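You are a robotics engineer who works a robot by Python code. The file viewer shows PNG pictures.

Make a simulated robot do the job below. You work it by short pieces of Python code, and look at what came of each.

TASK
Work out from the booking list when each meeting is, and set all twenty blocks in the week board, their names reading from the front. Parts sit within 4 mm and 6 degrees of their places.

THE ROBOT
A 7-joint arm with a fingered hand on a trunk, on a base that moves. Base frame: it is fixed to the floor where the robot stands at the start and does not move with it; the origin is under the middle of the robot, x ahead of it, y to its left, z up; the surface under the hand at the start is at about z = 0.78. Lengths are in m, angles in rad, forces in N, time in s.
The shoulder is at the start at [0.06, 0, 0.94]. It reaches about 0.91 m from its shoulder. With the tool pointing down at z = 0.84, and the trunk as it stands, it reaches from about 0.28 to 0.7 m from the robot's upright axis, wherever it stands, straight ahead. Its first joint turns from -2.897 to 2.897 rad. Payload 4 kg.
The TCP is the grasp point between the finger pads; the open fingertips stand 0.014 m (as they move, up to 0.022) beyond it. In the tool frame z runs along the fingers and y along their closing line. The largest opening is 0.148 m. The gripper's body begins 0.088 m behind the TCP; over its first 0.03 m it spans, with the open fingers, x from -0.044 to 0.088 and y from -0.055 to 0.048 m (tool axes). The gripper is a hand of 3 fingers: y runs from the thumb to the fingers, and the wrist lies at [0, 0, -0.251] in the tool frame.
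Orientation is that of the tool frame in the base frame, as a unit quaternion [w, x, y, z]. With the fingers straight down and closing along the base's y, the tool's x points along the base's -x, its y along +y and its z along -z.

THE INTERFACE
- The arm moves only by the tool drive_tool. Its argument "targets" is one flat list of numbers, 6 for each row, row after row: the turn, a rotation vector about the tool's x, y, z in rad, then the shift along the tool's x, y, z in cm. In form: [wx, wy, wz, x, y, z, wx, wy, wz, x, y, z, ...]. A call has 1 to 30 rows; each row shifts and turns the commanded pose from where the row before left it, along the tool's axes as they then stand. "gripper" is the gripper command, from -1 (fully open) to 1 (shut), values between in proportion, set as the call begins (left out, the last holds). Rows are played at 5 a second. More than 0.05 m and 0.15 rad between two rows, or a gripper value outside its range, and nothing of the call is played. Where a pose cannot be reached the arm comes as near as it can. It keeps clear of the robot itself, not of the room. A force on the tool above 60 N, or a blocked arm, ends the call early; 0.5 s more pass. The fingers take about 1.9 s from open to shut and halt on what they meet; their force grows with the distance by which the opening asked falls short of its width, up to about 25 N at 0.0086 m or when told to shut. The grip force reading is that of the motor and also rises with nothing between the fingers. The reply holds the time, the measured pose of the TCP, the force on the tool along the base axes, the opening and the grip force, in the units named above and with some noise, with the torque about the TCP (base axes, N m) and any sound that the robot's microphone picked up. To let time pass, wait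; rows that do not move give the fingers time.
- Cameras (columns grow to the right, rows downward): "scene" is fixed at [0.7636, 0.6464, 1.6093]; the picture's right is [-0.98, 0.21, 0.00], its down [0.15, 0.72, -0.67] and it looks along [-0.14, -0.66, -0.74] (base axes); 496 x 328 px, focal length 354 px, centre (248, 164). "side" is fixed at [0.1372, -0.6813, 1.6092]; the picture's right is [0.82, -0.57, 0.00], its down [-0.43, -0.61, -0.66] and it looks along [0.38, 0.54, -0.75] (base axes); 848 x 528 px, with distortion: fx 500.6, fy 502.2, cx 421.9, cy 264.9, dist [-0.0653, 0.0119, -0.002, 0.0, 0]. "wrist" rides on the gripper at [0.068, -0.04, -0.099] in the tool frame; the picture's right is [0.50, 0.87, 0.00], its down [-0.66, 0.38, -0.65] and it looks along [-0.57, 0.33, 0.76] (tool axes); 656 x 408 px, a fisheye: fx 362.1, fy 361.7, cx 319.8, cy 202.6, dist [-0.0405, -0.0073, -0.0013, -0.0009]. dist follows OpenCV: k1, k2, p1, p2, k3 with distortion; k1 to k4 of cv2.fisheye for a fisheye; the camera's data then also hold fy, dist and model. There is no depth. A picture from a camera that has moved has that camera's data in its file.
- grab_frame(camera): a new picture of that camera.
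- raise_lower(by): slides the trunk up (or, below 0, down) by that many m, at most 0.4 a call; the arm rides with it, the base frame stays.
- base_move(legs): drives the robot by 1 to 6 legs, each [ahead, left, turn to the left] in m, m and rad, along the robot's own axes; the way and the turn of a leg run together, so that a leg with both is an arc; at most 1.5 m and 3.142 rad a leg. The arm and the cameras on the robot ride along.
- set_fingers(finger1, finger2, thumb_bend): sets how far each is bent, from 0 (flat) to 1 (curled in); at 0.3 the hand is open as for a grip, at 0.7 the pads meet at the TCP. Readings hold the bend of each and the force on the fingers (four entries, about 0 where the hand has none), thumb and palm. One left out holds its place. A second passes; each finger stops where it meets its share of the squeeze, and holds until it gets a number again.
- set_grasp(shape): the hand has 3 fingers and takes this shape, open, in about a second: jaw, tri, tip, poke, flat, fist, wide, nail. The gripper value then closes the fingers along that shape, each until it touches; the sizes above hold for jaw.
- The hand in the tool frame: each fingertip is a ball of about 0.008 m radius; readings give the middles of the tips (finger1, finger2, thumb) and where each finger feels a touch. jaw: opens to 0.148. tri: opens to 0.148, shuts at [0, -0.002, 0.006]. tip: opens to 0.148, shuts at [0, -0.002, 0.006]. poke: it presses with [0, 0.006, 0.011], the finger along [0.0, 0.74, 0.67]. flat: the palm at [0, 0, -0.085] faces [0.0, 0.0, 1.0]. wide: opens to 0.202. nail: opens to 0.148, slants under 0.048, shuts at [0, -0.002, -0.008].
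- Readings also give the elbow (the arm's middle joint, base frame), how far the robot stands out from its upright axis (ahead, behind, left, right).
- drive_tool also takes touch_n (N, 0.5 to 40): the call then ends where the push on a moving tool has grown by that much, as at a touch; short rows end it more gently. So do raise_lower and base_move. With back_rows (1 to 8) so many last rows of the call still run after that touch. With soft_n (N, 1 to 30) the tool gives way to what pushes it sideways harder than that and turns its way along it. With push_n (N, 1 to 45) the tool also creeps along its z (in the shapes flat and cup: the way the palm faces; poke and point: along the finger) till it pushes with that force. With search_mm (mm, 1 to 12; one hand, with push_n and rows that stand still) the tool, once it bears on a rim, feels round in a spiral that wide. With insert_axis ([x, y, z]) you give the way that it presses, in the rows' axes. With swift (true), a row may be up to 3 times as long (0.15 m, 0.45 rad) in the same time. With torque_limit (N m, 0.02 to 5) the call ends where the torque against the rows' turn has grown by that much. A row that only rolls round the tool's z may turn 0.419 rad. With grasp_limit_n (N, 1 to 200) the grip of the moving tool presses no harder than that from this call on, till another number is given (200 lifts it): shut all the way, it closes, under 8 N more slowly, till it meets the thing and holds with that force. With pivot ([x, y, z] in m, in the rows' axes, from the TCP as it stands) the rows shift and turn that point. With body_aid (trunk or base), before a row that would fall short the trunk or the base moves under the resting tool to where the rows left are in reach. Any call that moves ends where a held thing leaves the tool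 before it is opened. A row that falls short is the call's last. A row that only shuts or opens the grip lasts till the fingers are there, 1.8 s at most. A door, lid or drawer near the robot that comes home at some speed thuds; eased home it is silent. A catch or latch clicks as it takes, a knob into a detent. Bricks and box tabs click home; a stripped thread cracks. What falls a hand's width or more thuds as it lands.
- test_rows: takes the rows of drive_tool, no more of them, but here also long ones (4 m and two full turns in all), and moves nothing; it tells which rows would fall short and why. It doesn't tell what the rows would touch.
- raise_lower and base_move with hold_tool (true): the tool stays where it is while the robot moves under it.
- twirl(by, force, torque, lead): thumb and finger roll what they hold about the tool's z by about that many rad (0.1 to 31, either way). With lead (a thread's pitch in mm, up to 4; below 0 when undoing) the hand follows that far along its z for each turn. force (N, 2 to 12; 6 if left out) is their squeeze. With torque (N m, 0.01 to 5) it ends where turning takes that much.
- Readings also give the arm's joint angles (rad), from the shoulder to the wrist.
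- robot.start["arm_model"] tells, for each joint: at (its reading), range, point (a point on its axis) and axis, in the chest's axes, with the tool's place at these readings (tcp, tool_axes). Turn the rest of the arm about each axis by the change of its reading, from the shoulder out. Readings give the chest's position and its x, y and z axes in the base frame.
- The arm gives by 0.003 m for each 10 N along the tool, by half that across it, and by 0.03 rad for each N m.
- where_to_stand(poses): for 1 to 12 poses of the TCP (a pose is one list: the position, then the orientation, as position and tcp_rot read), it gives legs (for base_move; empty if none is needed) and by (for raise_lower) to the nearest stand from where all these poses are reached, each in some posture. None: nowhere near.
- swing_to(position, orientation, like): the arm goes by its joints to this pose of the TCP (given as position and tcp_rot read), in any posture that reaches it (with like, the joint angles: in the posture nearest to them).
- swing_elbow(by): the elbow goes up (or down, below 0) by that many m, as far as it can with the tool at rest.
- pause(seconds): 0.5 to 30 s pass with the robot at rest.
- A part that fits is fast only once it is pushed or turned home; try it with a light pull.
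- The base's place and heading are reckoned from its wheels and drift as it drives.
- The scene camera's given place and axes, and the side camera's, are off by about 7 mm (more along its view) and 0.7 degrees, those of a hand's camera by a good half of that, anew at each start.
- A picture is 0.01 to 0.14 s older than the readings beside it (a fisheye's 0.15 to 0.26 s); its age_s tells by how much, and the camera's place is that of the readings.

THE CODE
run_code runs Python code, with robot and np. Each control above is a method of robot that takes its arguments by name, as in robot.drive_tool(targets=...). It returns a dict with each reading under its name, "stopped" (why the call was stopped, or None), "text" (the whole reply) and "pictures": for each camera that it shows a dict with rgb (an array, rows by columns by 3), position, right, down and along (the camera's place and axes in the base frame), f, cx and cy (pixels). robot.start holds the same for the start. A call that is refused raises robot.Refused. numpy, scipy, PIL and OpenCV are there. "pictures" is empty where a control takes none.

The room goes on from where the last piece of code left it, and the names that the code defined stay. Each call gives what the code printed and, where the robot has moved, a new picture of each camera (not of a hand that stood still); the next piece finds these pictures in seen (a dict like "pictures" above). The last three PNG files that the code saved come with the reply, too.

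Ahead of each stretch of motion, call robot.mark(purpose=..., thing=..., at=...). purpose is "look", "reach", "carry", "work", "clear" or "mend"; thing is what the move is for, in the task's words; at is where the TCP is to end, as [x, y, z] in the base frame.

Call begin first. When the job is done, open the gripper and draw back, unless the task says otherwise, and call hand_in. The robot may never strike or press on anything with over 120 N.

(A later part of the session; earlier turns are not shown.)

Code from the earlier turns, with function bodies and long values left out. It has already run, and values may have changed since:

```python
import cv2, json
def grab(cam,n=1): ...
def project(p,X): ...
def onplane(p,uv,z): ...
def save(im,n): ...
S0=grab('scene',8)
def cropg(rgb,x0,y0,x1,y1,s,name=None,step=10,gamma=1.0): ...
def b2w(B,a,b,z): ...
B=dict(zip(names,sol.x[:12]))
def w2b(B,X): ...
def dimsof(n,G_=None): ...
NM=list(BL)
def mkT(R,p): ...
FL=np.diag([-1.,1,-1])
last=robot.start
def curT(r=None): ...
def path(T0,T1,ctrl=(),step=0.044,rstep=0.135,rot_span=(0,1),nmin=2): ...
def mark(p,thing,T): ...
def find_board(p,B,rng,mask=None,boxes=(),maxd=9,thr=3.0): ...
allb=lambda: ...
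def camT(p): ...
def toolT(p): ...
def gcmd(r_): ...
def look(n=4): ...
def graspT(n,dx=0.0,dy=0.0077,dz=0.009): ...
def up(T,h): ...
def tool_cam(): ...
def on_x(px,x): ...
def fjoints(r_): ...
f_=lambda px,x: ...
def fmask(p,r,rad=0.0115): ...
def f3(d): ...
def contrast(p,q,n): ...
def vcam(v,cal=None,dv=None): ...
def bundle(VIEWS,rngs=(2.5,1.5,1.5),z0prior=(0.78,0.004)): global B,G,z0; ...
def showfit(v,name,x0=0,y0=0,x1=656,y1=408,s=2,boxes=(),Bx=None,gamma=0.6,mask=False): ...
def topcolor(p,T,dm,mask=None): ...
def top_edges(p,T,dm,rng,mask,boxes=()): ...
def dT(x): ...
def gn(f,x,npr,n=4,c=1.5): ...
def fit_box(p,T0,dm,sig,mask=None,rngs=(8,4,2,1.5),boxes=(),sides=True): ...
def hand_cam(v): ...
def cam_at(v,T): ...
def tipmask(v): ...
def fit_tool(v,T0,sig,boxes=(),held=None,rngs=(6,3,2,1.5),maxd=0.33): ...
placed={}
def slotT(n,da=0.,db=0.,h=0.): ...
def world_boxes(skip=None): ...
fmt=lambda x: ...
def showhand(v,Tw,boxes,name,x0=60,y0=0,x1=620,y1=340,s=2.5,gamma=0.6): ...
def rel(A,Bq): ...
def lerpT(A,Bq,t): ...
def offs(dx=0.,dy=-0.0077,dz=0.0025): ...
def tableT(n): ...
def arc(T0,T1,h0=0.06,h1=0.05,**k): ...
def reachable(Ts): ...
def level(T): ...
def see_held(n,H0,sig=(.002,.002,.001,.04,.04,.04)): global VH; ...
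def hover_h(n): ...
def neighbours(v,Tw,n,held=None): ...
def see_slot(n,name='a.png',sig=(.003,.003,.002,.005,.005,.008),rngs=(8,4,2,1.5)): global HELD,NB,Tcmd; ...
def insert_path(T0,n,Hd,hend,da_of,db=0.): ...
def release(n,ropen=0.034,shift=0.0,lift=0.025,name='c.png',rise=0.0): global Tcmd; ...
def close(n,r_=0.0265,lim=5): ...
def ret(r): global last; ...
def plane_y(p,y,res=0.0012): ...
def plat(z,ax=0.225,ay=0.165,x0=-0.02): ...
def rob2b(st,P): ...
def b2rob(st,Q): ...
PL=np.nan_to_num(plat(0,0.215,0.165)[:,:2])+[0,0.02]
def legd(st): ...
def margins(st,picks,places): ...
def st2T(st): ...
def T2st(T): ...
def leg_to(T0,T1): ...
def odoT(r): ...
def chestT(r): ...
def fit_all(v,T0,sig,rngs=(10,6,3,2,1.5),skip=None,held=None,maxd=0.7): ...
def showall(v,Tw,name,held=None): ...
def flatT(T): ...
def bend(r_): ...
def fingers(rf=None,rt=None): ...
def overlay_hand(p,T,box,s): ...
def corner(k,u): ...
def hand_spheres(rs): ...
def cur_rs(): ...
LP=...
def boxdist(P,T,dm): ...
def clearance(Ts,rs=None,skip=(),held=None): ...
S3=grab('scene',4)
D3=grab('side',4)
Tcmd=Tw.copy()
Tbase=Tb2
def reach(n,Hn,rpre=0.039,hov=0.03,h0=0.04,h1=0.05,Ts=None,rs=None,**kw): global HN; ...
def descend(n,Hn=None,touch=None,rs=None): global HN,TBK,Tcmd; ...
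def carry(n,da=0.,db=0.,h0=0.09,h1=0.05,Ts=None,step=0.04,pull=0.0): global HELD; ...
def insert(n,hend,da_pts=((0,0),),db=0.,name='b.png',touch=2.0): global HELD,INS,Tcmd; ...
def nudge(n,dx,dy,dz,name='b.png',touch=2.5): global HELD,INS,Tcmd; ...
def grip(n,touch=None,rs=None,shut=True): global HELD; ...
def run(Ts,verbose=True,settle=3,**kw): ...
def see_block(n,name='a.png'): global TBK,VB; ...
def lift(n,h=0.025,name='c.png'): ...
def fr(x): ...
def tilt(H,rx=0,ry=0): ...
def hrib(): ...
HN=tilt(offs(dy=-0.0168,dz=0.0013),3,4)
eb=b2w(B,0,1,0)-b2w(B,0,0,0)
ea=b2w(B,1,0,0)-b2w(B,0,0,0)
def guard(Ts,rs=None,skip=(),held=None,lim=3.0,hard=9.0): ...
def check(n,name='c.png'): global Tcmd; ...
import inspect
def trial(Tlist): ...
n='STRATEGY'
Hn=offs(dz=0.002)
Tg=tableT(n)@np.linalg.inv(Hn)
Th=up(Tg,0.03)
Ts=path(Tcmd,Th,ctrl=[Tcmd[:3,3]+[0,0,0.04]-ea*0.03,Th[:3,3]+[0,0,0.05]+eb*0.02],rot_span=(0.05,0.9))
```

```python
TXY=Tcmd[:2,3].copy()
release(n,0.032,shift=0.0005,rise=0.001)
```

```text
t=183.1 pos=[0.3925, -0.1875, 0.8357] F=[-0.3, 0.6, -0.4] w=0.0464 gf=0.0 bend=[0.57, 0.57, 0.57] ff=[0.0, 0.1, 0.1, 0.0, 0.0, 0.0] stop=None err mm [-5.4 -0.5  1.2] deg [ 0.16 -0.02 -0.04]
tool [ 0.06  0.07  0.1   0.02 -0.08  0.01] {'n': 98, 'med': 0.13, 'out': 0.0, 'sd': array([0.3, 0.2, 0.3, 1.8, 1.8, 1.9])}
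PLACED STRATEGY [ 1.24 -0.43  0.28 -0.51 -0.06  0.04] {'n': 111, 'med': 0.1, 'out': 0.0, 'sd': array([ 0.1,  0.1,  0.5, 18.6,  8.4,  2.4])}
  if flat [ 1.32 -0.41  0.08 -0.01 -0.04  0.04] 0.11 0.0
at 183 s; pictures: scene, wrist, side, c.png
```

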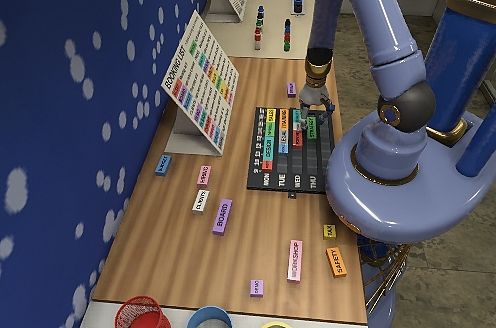

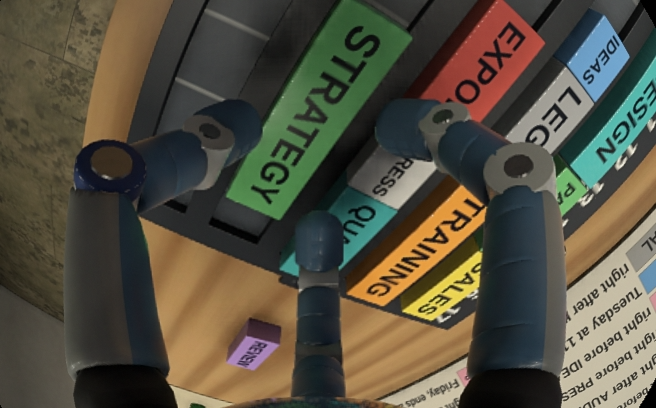

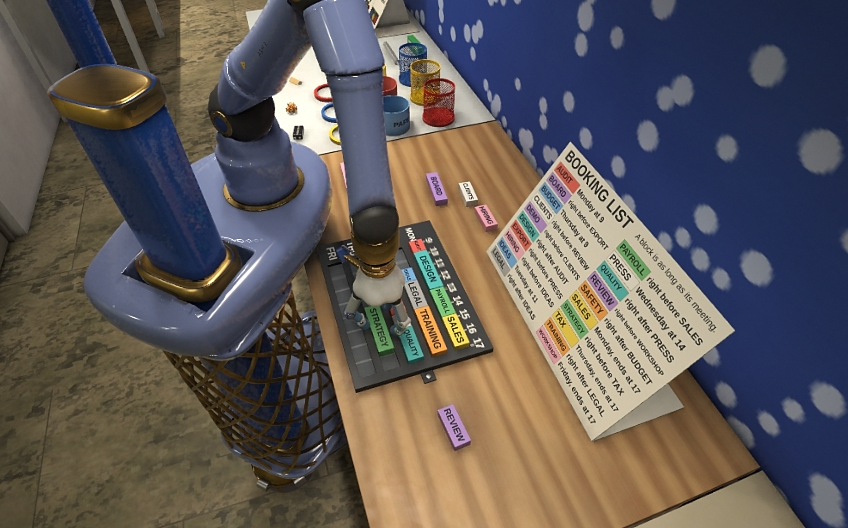

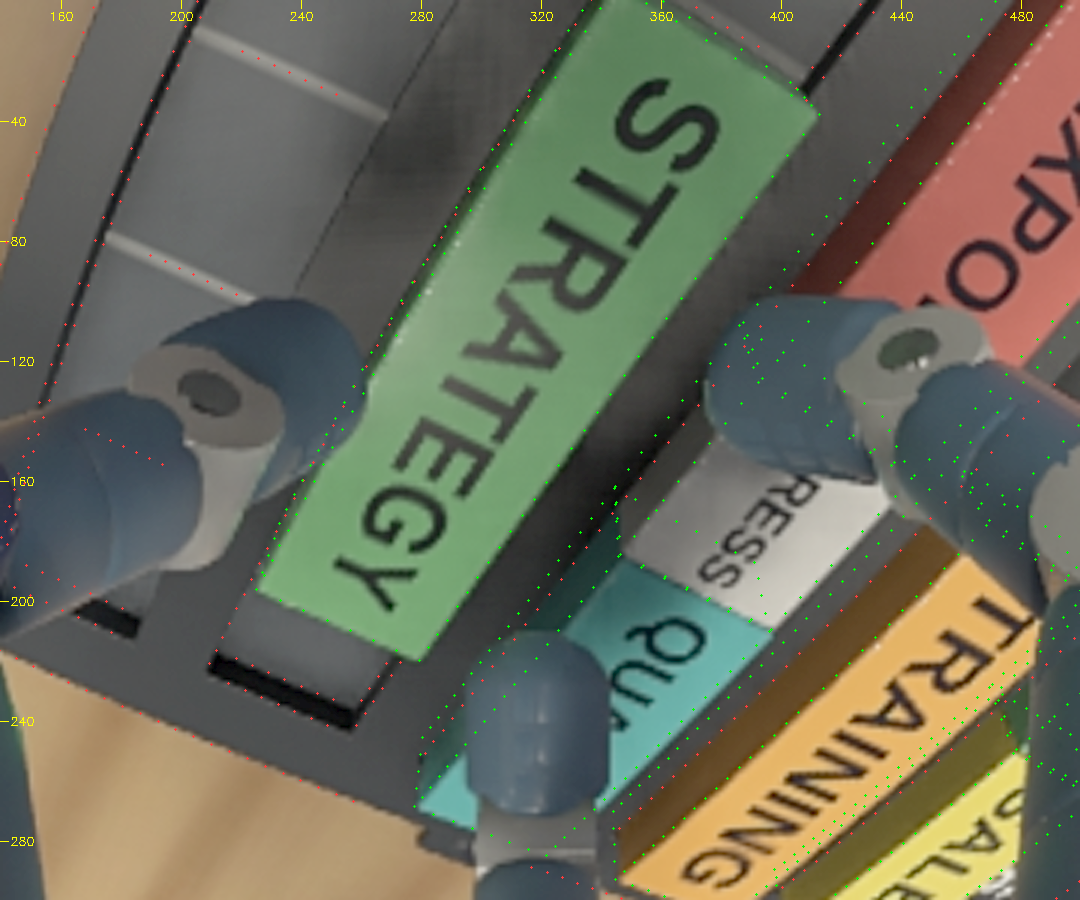

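```python
print(LP.shape,LP.min(0),LP.max(0))
ps=grab('scene',6)
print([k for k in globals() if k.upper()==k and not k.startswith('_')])
im=cropg(ps['rgb'],130,0,260,200,6,None,20,0.7); save(im,'a.png')
pw=VB['p']; save(cropg(pw['rgb'],100,220,460,408,3.6,None,40,0.6),'b.png')
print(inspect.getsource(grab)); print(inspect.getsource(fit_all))
```

```text
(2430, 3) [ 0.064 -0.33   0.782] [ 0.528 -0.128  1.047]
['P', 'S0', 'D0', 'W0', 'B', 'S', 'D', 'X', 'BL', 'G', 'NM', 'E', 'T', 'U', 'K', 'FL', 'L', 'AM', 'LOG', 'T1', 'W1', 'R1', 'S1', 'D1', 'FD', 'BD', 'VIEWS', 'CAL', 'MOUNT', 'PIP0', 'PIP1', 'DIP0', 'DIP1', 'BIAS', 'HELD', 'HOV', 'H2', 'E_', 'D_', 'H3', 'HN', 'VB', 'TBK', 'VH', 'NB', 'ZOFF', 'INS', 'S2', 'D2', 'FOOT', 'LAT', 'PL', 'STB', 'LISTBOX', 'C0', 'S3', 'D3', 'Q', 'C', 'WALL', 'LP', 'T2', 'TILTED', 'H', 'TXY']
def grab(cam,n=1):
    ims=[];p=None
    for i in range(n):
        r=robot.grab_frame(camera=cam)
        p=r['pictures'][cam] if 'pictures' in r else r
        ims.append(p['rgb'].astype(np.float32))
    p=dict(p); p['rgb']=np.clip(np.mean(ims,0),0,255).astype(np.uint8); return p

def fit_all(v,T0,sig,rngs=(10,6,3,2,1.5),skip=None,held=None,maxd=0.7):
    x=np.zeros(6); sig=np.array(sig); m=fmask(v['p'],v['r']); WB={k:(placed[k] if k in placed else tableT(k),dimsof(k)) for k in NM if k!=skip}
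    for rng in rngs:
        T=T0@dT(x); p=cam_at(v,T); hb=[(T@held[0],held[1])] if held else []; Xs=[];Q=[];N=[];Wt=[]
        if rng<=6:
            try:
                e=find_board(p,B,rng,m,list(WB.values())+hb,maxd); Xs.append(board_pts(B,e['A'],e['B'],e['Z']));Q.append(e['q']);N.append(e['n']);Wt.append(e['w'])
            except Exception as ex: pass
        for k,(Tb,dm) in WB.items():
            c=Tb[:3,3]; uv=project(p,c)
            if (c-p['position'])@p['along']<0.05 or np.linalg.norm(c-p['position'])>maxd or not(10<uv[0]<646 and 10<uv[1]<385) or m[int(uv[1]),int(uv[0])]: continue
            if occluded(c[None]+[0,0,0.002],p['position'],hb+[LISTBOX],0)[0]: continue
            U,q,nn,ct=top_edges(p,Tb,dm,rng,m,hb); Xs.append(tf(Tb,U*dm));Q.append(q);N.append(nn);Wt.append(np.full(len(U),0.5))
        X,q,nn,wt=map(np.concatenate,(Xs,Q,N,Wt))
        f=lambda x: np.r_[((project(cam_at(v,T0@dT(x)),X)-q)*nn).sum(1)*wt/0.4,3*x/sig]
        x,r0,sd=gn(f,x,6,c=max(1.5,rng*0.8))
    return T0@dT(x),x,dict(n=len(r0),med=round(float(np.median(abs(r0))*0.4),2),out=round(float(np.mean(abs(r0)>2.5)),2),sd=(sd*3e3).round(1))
at 183 s; pictures: a.png, b.png
```

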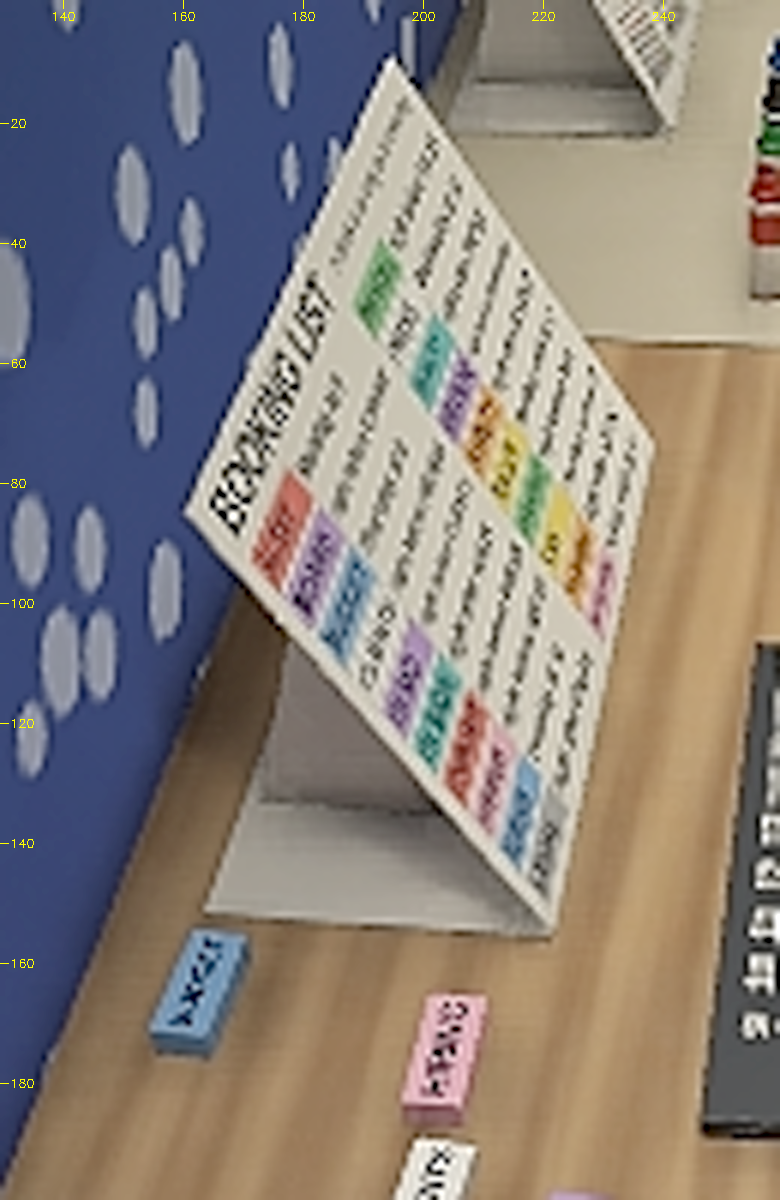

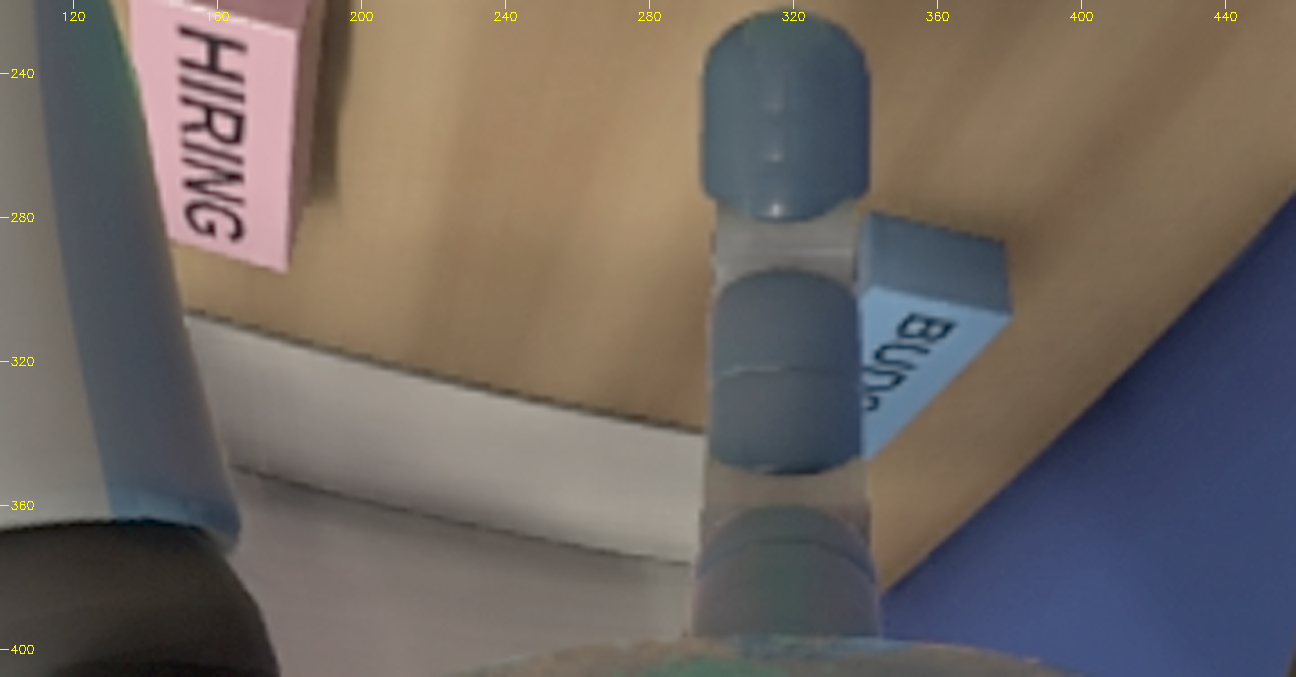

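```python
print('elbow at STRATEGY hover',w2b(B,np.array([0.6387,0.1577,1.2797])).round(3),'shoulder',rob2b(T2st(Tbase),[0.06,0]).round(3))
picks={k:w2b(B,(tableT(k)@np.linalg.inv(offs()))[:3,3])[:2] for k in NM if k not in placed and k not in('BUDGET',)}
places={k:w2b(B,(slotT(k)@np.linalg.inv(offs()))[:3,3])[:2] for k in NM if k not in placed}
for st in [(0.0,0.485,0.838),(-0.01,0.485,0.838),(0.0,0.49,0.6),(-0.02,0.50,0.4)]:
    sh=rob2b(st,[0.06,0])[0]
    print(st,'shoulder',sh.round(3),'platform min b',rob2b(st,PL)[:,1].min().round(3),'leg',legd(st).round(3))
    print('  picks',{k:round(float(np.linalg.norm(v-sh)),3) for k,v in picks.items()})
    print('  places',{k:round(float(np.linalg.norm(v-sh)),3) for k,v in places.items()})
n='BUDGET'; Hn=offs(dx=-0.003,dz=0.002); Tg=tableT(n)@np.linalg.inv(Hn)
Th=up(Tg,0.03); Th[:3,3]+=eb*0.010-ea*0.010
Ts=path(Tcmd,Th,ctrl=[Tcmd[:3,3]+[0,0,0.045]-ea*0.06,b2w(B,-0.10,-0.04,0.87),Th[:3,3]+[0,0,0.04]+eb*0.07-ea*0.05],rot_span=(0.05,0.9))
print(len(Ts),clearance(Ts,[0.038]*3),clearance([Tg,Tg],[0.038]*3))
for T in Ts[::2]: print(w2b(B,T[:3,3]).round(3),clearance([T,T],[0.038]*3).get('list'))
reachable(Ts)
```

```text
elbow at STRATEGY hover [-0.198  0.013  1.28 ] shoulder [[-0.097  0.299]]
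(0.0, 0.485, 0.838) shoulder [-0.045  0.445] platform min b 0.304 leg 0.178
  picks {'HIRING': 0.625, 'BOARD': 0.563, 'SAFETY': 0.345, 'TAX': 0.302, 'DEMO': 0.544, 'CLIENTS': 0.623, 'REVIEW': 0.598, 'WORKSHOP': 0.426}
  places {'HIRING': 0.399, 'BOARD': 0.359, 'BUDGET': 0.31, 'SAFETY': 0.336, 'TAX': 0.434, 'DEMO': 0.261, 'CLIENTS': 0.279, 'REVIEW': 0.316, 'WORKSHOP': 0.377}
(-0.01, 0.485, 0.838) shoulder [-0.055  0.445] platform min b 0.304 leg 0.171
  picks {'HIRING': 0.625, 'BOARD': 0.561, 'SAFETY': 0.338, 'TAX': 0.297, 'DEMO': 0.539, 'CLIENTS': 0.621, 'REVIEW': 0.606, 'WORKSHOP': 0.42}
  places {'HIRING': 0.401, 'BOARD': 0.362, 'BUDGET': 0.312, 'SAFETY': 0.34, 'TAX': 0.442, 'DEMO': 0.263, 'CLIENTS': 0.283, 'REVIEW': 0.322, 'WORKSHOP': 0.384}
(0.0, 0.49, 0.6) shoulder [-0.034  0.44 ] platform min b 0.294 leg 0.159
  picks {'HIRING': 0.62, 'BOARD': 0.561, 'SAFETY': 0.349, 'TAX': 0.303, 'DEMO': 0.547, 'CLIENTS': 0.62, 'REVIEW': 0.587, 'WORKSHOP': 0.428}
  places {'HIRING': 0.393, 'BOARD': 0.352, 'BUDGET': 0.303, 'SAFETY': 0.327, 'TAX': 0.424, 'DEMO': 0.254, 'CLIENTS': 0.27, 'REVIEW': 0.306, 'WORKSHOP': 0.366}
(-0.02, 0.5, 0.4) shoulder [-0.043  0.445] platform min b 0.295 leg 0.137
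  picks {'HIRING': 0.625, 'BOARD': 0.563, 'SAFETY': 0.345, 'TAX': 0.302, 'DEMO': 0.545, 'CLIENTS': 0.623, 'REVIEW': 0.597, 'WORKSHOP': 0.426}
  places {'HIRING': 0.399, 'BOARD': 0.358, 'BUDGET': 0.309, 'SAFETY': 0.335, 'TAX': 0.433, 'DEMO': 0.26, 'CLIENTS': 0.278, 'REVIEW': 0.315, 'WORKSHOP': 0.376}
17 {'QUALITY': 15.9, 'EXPORT': 16.0, 'BUDGET': 17.0, 'STRATEGY': 18.7, 'PRESS': 19.0, 'board': 27.0, 'wall': 27.4} {'BUDGET': 2.9, 'wall': 17.4, 'list': 22.9}
[0.201 0.146 0.834] None
[0.168 0.136 0.849] None
[0.102 0.09  0.862] None
[0.045 0.03  0.867] None
[-0.    -0.038  0.868] None
[-0.031 -0.114  0.865] None
[-0.042 -0.195  0.858] None
[-0.027 -0.274  0.843] None
[-0.01  -0.305  0.831] None
at 183 s; pictures: scene, wrist, side
```

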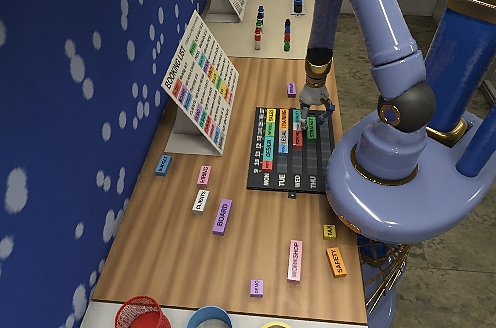

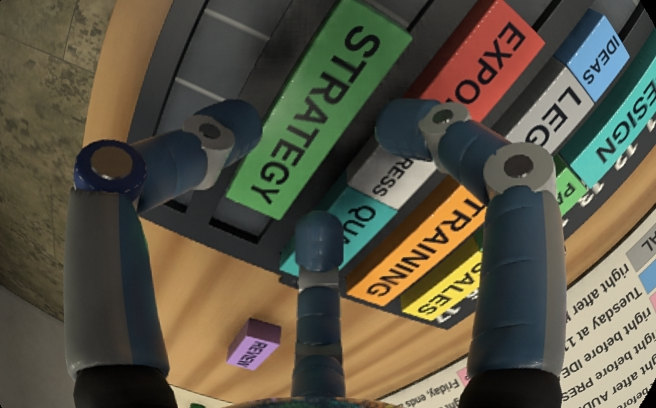

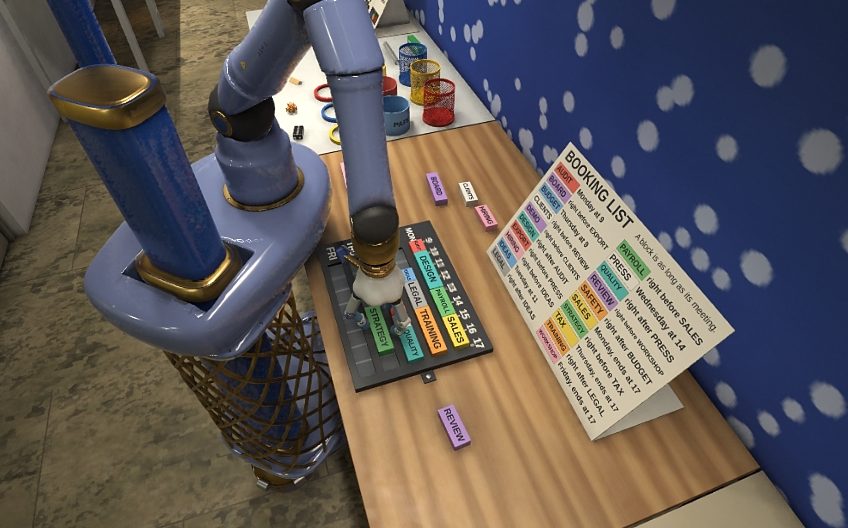

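```python
HELD=None
reach(n,Hn,rpre=0.038,Ts=Ts)
print(last['joint angles'],w2b(B,np.array(last['elbow'])).round(3))
```

```text
at grasp [ 0.0003 -0.3146  0.8005] {'BUDGET': 2.9, 'wall': 17.4, 'list': 22.9}
clearance {'QUALITY': 15.9, 'EXPORT': 16.0, 'BUDGET': 17.0, 'STRATEGY': 18.7, 'PRESS': 19.0, 'board': 27.0, 'wall': 27.4}
t=187.0 pos=[0.8832, -0.1155, 0.8346] F=[0.1, 0.3, -0.6] w=0.0595 gf=0.0 bend=[0.54, 0.54, 0.54] ff=[0.0, 0.0, 0.0, 0.0, 0.0, 0.0] stop=None err mm [-6.5 -2.2  4.1] deg [ 0.32 -0.06 -0.13]
seen BUDGET [ 1.99  1.07 -1.42 -0.06 -0.11 -0.23] {'n': 134, 'med': 0.08, 'out': 0.0, 'sd': array([0.2, 0.1, 0.4, 4.3, 4.1, 3. ])}
[0.749, 1.21, -0.483, 1.023, 0.541, 1.023, -0.34] [-0.102 -0.024  1.227]
at 187 s; pictures: scene, wrist, side, a.png
```

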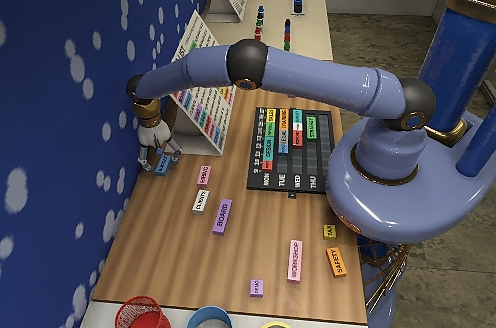

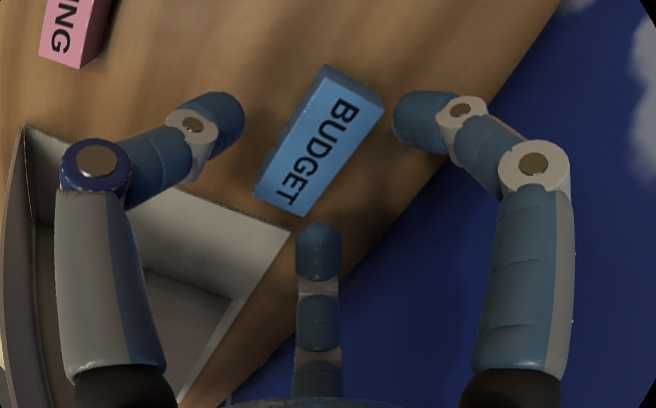

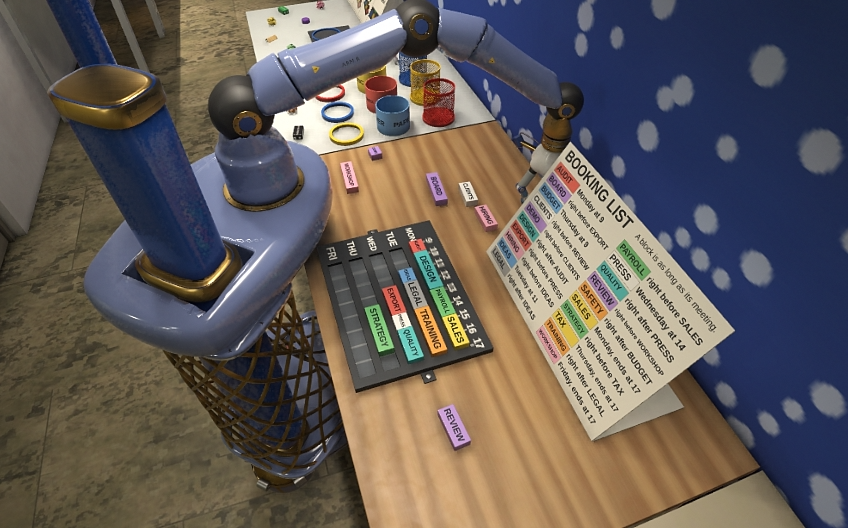

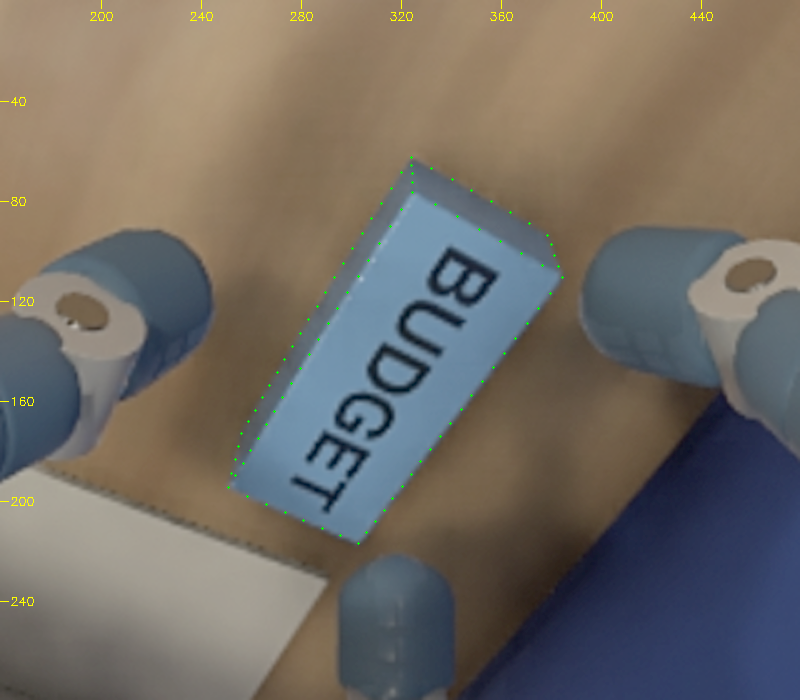

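```python
Tc=Tcmd.copy(); Tc[:3,3]+=tableT(n)[:3,3]-TBK[:3,3]
p=cam_at(VB,Tc)
c1=w2b(B,onplane(p,(290.5,231.5),0.783)); c2=w2b(B,onplane(p,(24,126),0.783)); c3=w2b(B,onplane(p,(440,163),0.78)); print(c1.round(4),c2.round(4),c3.round(4))
assert c1[0]>0.056 and c3[1]<-0.372
grip(n,touch=3.0)
HELD=see_held(n,HN)
```

```text
[[ 0.0671 -0.3234  0.783 ]] [[ 0.0662 -0.1337  0.783 ]] [[-0.0139 -0.375   0.78  ]]
Traceback (most recent call last):
  File "code92", line 4, in <module>
    assert c1[0]>0.056 and c3[1]<-0.372
           ^^^^^^^^^^^
ValueError: The truth value of an array with more than one element is ambiguous. Use a.any() or a.all()
at 187 s; pictures: none, as the robot has not moved
```

```python
grip(n,touch=3.0)
HELD=see_held(n,HN)
```

```text
clearance {'wall': 17.1, 'list': 22.3}
t=189.7 pos=[0.8913, -0.1305, 0.7986] F=[0.4, -0.6, -0.2] w=0.0595 gf=0.0 bend=[0.54, 0.54, 0.54] ff=[0.1, 0.1, 0.0, 0.0, 0.0, 0.1] stop=None err mm [-5.1 -4.8 -1.9] deg [ 0.16 -0.03  0.1 ]
before closing [ 0.38 -1.07  2.1  -0.19 -0.2  -0.25] {'n': 129, 'med': 0.11, 'out': 0.0, 'sd': array([0.1, 0.1, 0.2, 4.4, 3.8, 2.4])}
depth off, correcting 0.002097614861584778
t=190.6 pos=[0.8921, -0.1291, 0.8014] F=[0.7, -0.3, 0.0] w=0.0595 gf=0.0 bend=[0.54, 0.54, 0.54] ff=[0.0, 0.1, 0.0, 0.1, 0.1, 0.0] stop=None err mm [-4.3 -3.4 -2. ] deg [ 0.16 -0.03  0.1 ]
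t=192.1 pos=[0.8922, -0.1291, 0.8013] F=[-0.6, 1.1, 0.3] w=0.0408 gf=4.7 bend=[0.61, 0.62, 0.58] ff=[2.3, 2.1, 0.0, 0.0, 4.4, 0.1] stop=None err mm [-4.2 -3.4 -2.1] deg [ 0.16 -0.03  0.1 ]
tips [[0.0205, 0.0138, 0.0052], [-0.0211, 0.0133, 0.0053], [0.0001, -0.0294, 0.006]] touch [[0.0214, 0.0083, 0.0054], [-0.0203, 0.0071, 0.005], [0.0001, -0.023, 0.0054]]
held [ 0.74 -0.53  0.29  0.99 -0.47 -0.82] {'n': 91, 'med': 0.11, 'out': 0.0, 'sd': array([0.2, 0.1, 0.3, 8. , 6. , 3. ])} z 0.0017
at 192 s; pictures: scene, wrist, side
```

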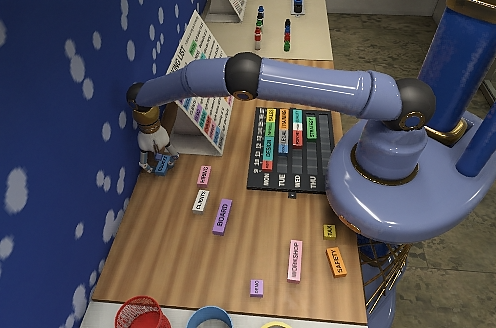

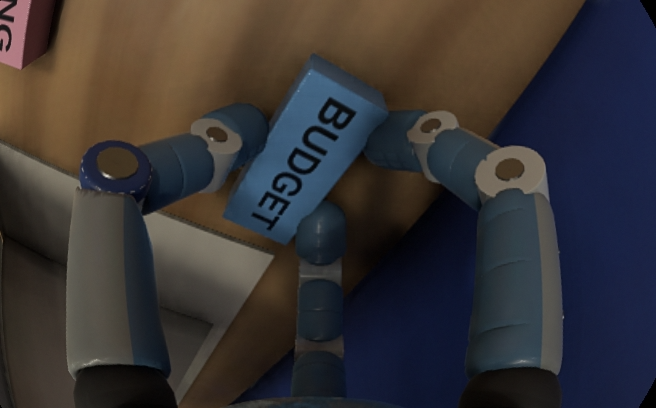

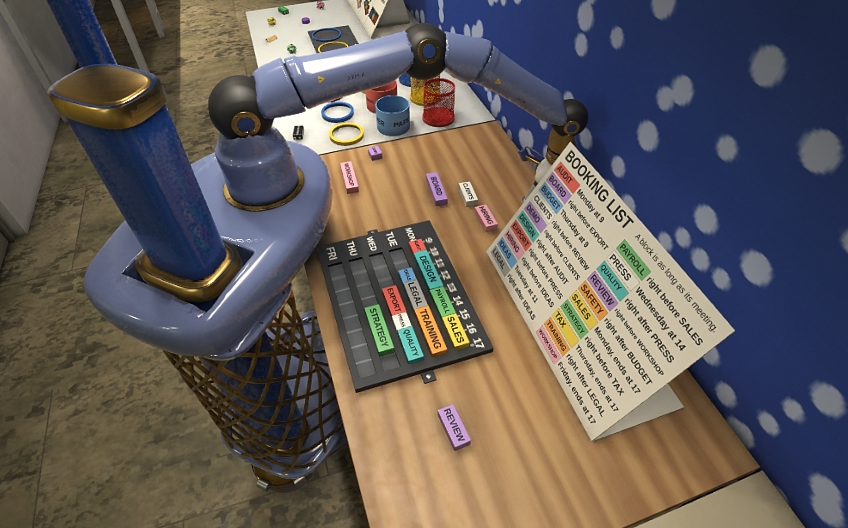

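```python
stC=(0.0,0.480,T2st(Tbase)[2]); TC=st2T(stC); TC[2,3]=Tbase[2,3]
Tp=slotT(n,0.001,0,0.042)@np.linalg.inv(mkT(FL,HELD[:3,3])); Ti=Tbase@np.linalg.inv(TC)@Tp
print(w2b(B,Ti[:3,3]).round(3))
Ts=path(Tcmd,Ti,ctrl=[Tcmd[:3,3]+[0,0,0.06]+eb*0.015-ea*0.03,b2w(B,-0.06,-0.20,0.875),Ti[:3,3]+[0,0,0.012]-eb*0.06-ea*0.01],rot_span=(0.15,0.9),step=0.04)
guard(Ts,skip=(n,),held=(HELD,dimsof(n)),lim=6)
mark('carry',n+' block',up(Tp,-0.04)); r=run(Ts); print(r['joint angles'],r.get('touch'))
assert not r['stopped']
lg=leg_to(Tbase,TC); print(lg)
# sweep of the hand while the base backs
print(clearance([Tcmd,Tp],skip=(n,),held=(HELD,dimsof(n))))
```

```text
[-0.018  0.005  0.85 ]
clearance {'wall': 18.6, 'AUDIT': 23.6, 'list': 26.1, 'DESIGN': 27.9}
t=195.0 pos=[0.593, -0.0197, 0.8477] F=[0.3, 0.5, -0.1] w=0.0394 gf=5.4 bend=[0.62, 0.62, 0.59] ff=[2.2, 2.2, 0.0, 0.0, 4.6, 0.1] stop=None err mm [-2.8 -2.8 -1.9] deg [ 0.07 -0.09 -0.3 ]
[0.81, 0.562, -0.297, 2.396, 0.663, 0.255, -0.869] [[0.0205, 0.0075, 0.0049], [-0.0201, 0.0079, 0.0045], [-0.0001, -0.0232, 0.0061]]
[-0.1329895055395449, 0.06982021562955967, -1.0090252662706351e-16]
{'platform': -8.6, 'wall': 407.0}
at 195 s; pictures: scene, wrist, side
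```

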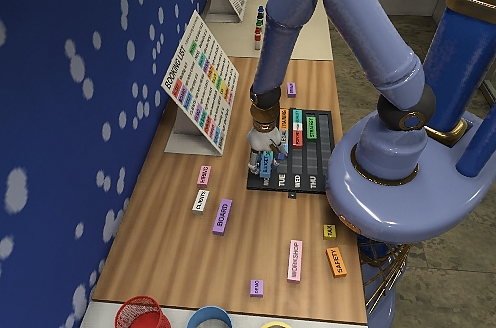

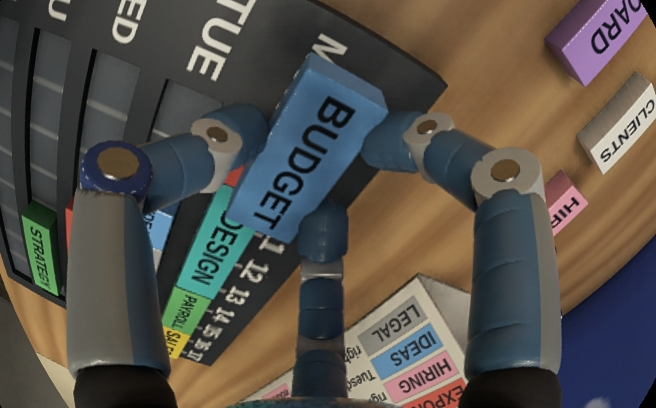

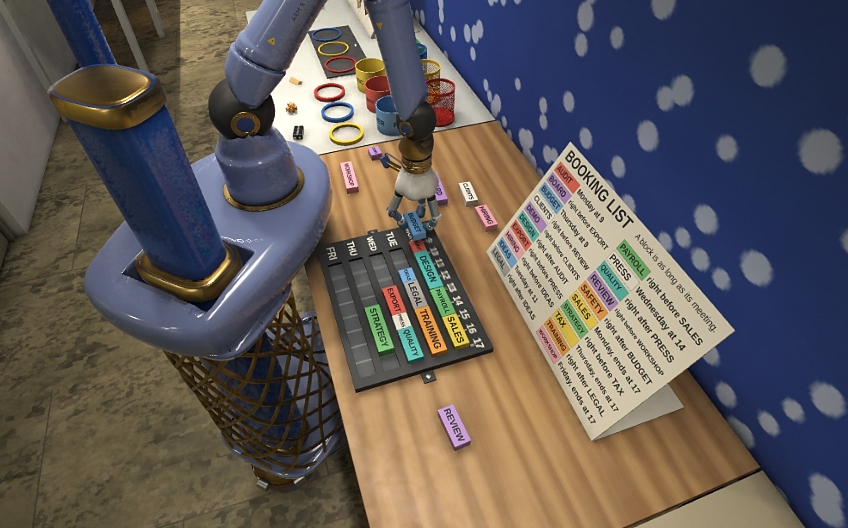

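```python
Trel=np.linalg.inv(Tbase)@Tcmd; C0=flatT(chestT(last))
mark('carry',n+' block',up(Tp,-0.04))
r=robot.base_move(legs=[lg]); ret(r); print(r['stopped'])
Tbase=Tbase@np.linalg.inv(C0)@flatT(chestT(last))
HELD=see_held(n,HELD); v=VH
Tw,x,info=fit_all(v,Tbase@Trel,[.02,.02,.003,.005,.005,.04],skip=n,held=(HELD,dimsof(n))); print(fmt(x),info)
showall(v,Tw,'a.png',(Tw@HELD,dimsof(n)))
print(T2st(Tbase),T2st(flatT(Tw@np.linalg.inv(Trel))), rel(slotT(n),Tw@HELD))
```

```text
t=196.7 pos=[0.4427, -0.03, 0.848] F=[0.1, 0.0, 0.6] w=0.0401 gf=5.2 bend=[0.62, 0.62, 0.58] ff=[2.3, 2.1, 0.0, 0.1, 4.3, 0.0] stop=None [0.1263, 0.0942, 0.542] [0.1273, 0.0966, 1.138] [0.271, 0.334, 0.322, 0.337] [0.812, 0.562, -0.297, 2.395, 0.661, 0.257, -0.871]
None
held [-0.37  0.01 -0.2   0.2  -0.55  1.89] {'n': 87, 'med': 0.11, 'out': 0.0, 'sd': array([0.2, 0.1, 0.4, 8.7, 6.4, 2.8])} z 0.0019
[-0.23  2.28  3.55 -0.05  0.05  0.28] {'n': 765, 'med': 0.17, 'out': 0.01, 'sd': array([0.2, 0.1, 0.2, 1.3, 1.2, 1. ])}
(0.001108731145985059, 0.480896244919805, 0.8352807511512775) (-0.000980011318976487, 0.47774131851699175, 0.8304035305263249) [ 2.79  1.29 38.24  1.22 -1.    0.63]
at 197 s; pictures: scene, wrist, side, a.png
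```

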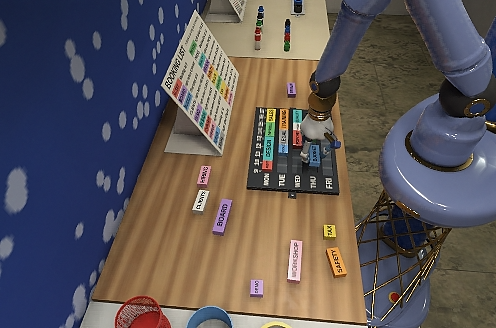

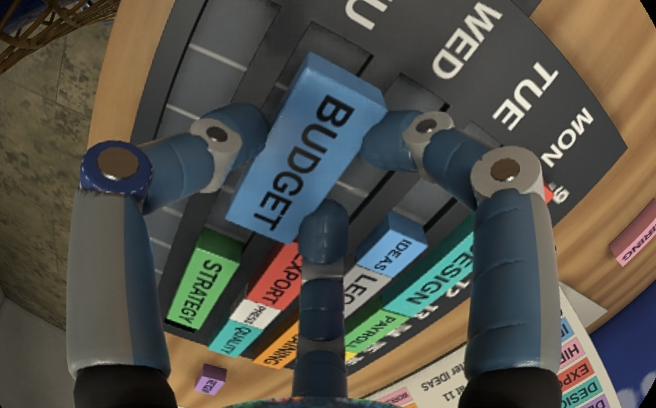

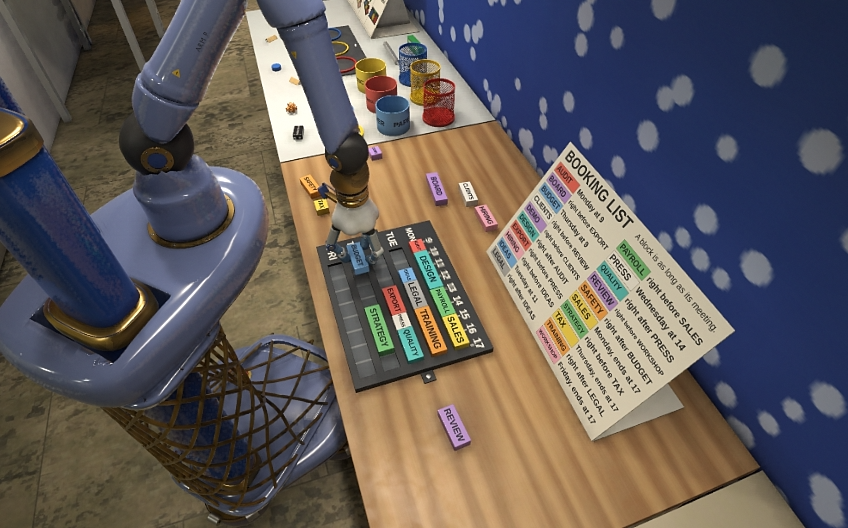

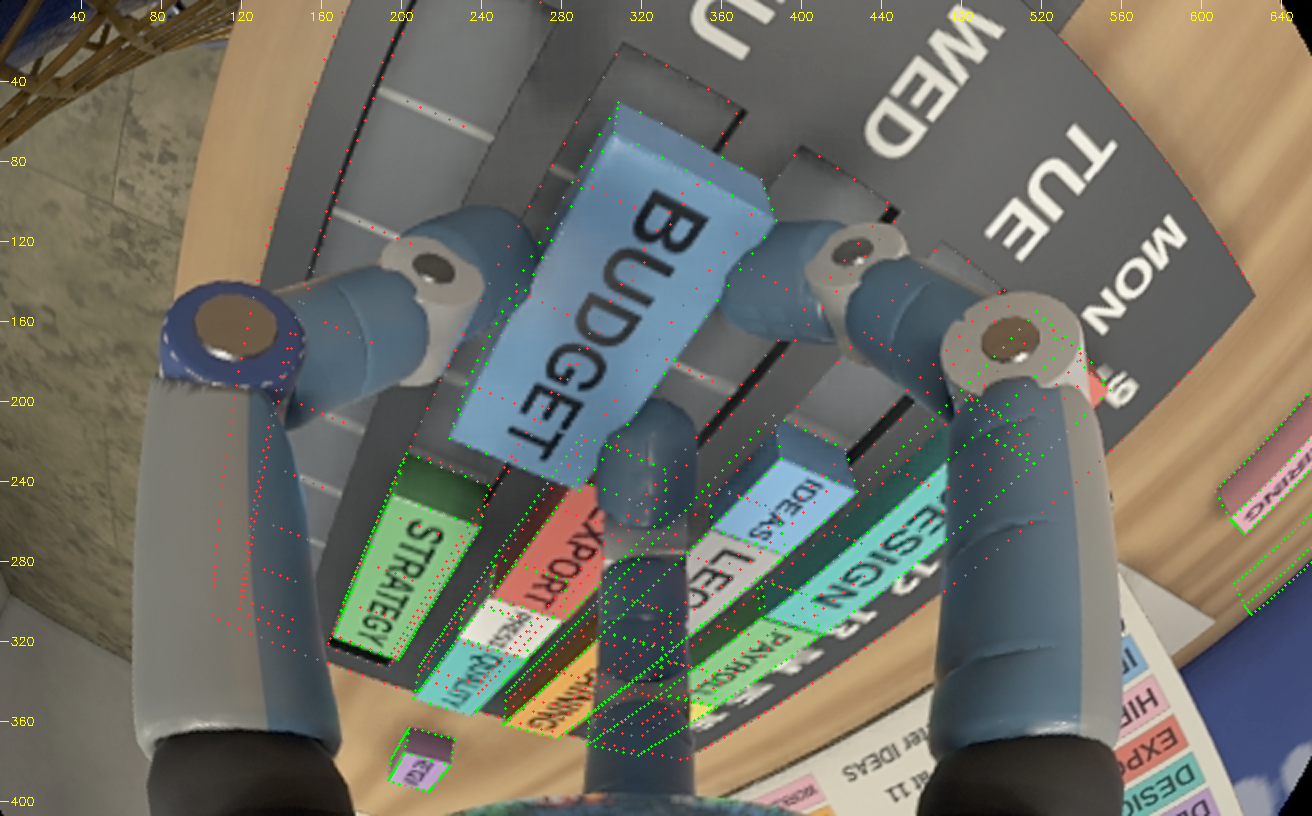

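```python
Tcmd=Tw; Tbase=flatT(Tw@np.linalg.inv(Trel))
print(type(S3),list(S3.keys()) if isinstance(S3,dict) else None, type(S0))
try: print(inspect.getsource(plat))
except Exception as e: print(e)
ps=grab('scene',4); pd_=grab('side',4)
def with_img(cal,p):
    q=dict(cal); q['rgb']=p['rgb']; return q
for cal,p,name,box,sc_ in [(S3,ps,'a.png',(300,60,496,328),4),(D3,pd_,'b.png',(0,120,420,528),2.5)]:
    q=with_img(cal,p); im=cropg(q['rgb'],*box,sc_,None,20,0.8)
    Pl=rob2b(T2st(Tbase),PL)
    for zz,col in [(0.915,(255,0,0)),(0.87,(255,255,0))]:
        X=np.array([b2w(B,a,b,zz) for a,b in Pl])
        for u,w in project(q,X): cv2.circle(im,(int((u-box[0]+.5)*sc_),int((w-box[1]+.5)*sc_)),2,col,-1)
    X=np.array([b2w(B,a,0.263,0.78) for a in np.arange(-0.4,0.4,0.01)])
    for u,w in project(q,X): cv2.circle(im,(int((u-box[0]+.5)*sc_),int((w-box[1]+.5)*sc_)),2,(0,255,0),-1)
    save(im,name)
print(Pl[:,1].min())
```

```text
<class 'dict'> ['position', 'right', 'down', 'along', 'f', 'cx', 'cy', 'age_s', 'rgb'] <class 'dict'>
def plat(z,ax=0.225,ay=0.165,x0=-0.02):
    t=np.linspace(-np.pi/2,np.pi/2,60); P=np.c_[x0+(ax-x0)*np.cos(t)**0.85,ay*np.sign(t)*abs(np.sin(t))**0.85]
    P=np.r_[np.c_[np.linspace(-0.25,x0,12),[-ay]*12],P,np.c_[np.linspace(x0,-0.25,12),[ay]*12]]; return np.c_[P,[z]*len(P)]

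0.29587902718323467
at 197 s; pictures: a.png, b.png
```

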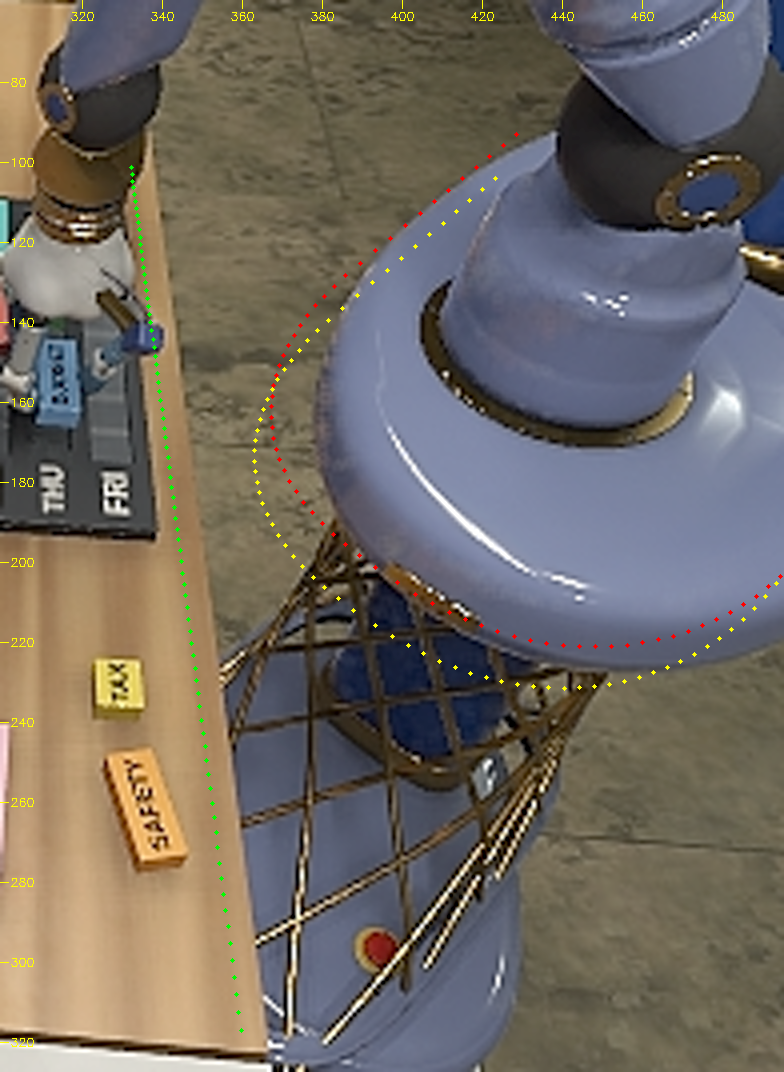

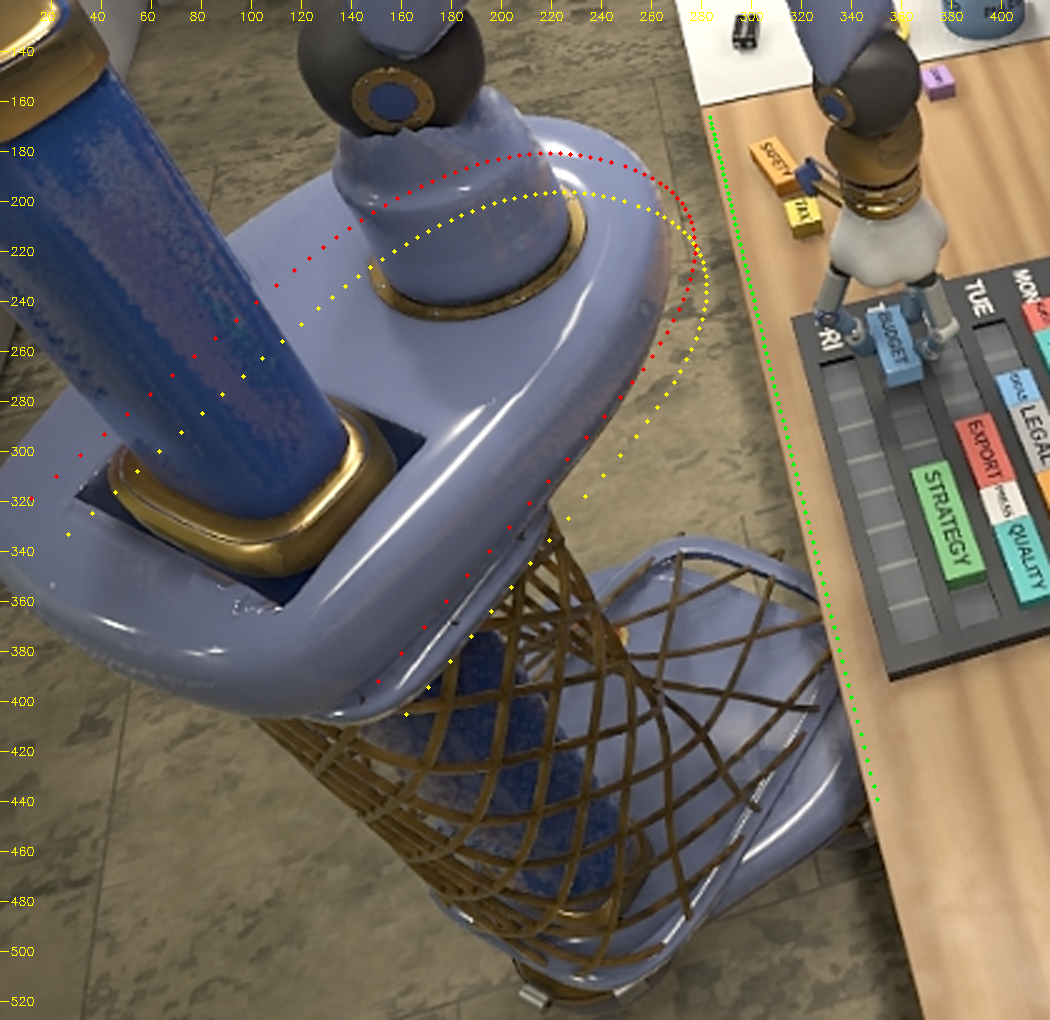

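```python
mark('carry',n+' block',up(Tp,-0.04))
Tb4=curT() if False else None
p0=np.array(last['position'])
r=robot.raise_lower(by=-0.2,hold_tool=True); ret(r); print(r['text'][:300]); print(np.array(r['position'])-p0)
HELD=see_held(n,HELD); v=VH
Tw,x,info=fit_all(v,Tcmd,[.005,.005,.005,.01,.01,.01],skip=n,held=(HELD,dimsof(n))); print(fmt(x),info)
showall(v,Tw,'a.png',(Tw@HELD,dimsof(n)))
print(rel(slotT(n),Tw@HELD))
```

```text
t=200.4 pos=[0.4423, -0.0303, 0.8485] F=[0.1, 0.3, -0.4] w=0.0396 gf=5.1 bend=[0.62, 0.62, 0.58] ff=[2.4, 2.6, 0.0, 0.0, 5.0, 0.0] stop=None [0.1268, 0.0943, 0.542] [0.1295, 0.0957, 0.938] [0.27, 0.334, 0.321, 0.337] [0.337, -0.014, -0.744, 2.265, -0.012, 0.885, -0.234]
time: 200.4
position: [0.4423, -0.0303, 0.8485]
tcp_rot: [-0.001, 0.804, 0.594, 0.0]
ft_force: [0.1, 0.3, -0.4]
ft_torque: [0.0, 0.02, 0.01]
grip_width: 0.0396
finger_force: 5.1
shape: jaw
bend: [0.62, 0.62, 0.58]
finger forces: [2.4, 2.6, 0.0, 0.0, 5.0, 0.0]
fingertips: [[0.0199, 0.0128, 0.0053], [
[-0.0004 -0.0003  0.0005]
held [ 0.21 -0.18 -0.2  -0.14  0.55 -1.09] {'n': 92, 'med': 0.14, 'out': 0.01, 'sd': array([0.2, 0.1, 0.4, 8.3, 6.3, 2.7])} z 0.0021
[-0.07 -0.6  -1.35 -0.08 -0.   -0.03] {'n': 768, 'med': 0.17, 'out': 0.01, 'sd': array([0.2, 0.1, 0.2, 1.3, 1.3, 1. ])}
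[ 3.08  0.52 39.38  1.16 -0.44 -0.42]
at 200 s; pictures: scene, wrist, side, a.png
```

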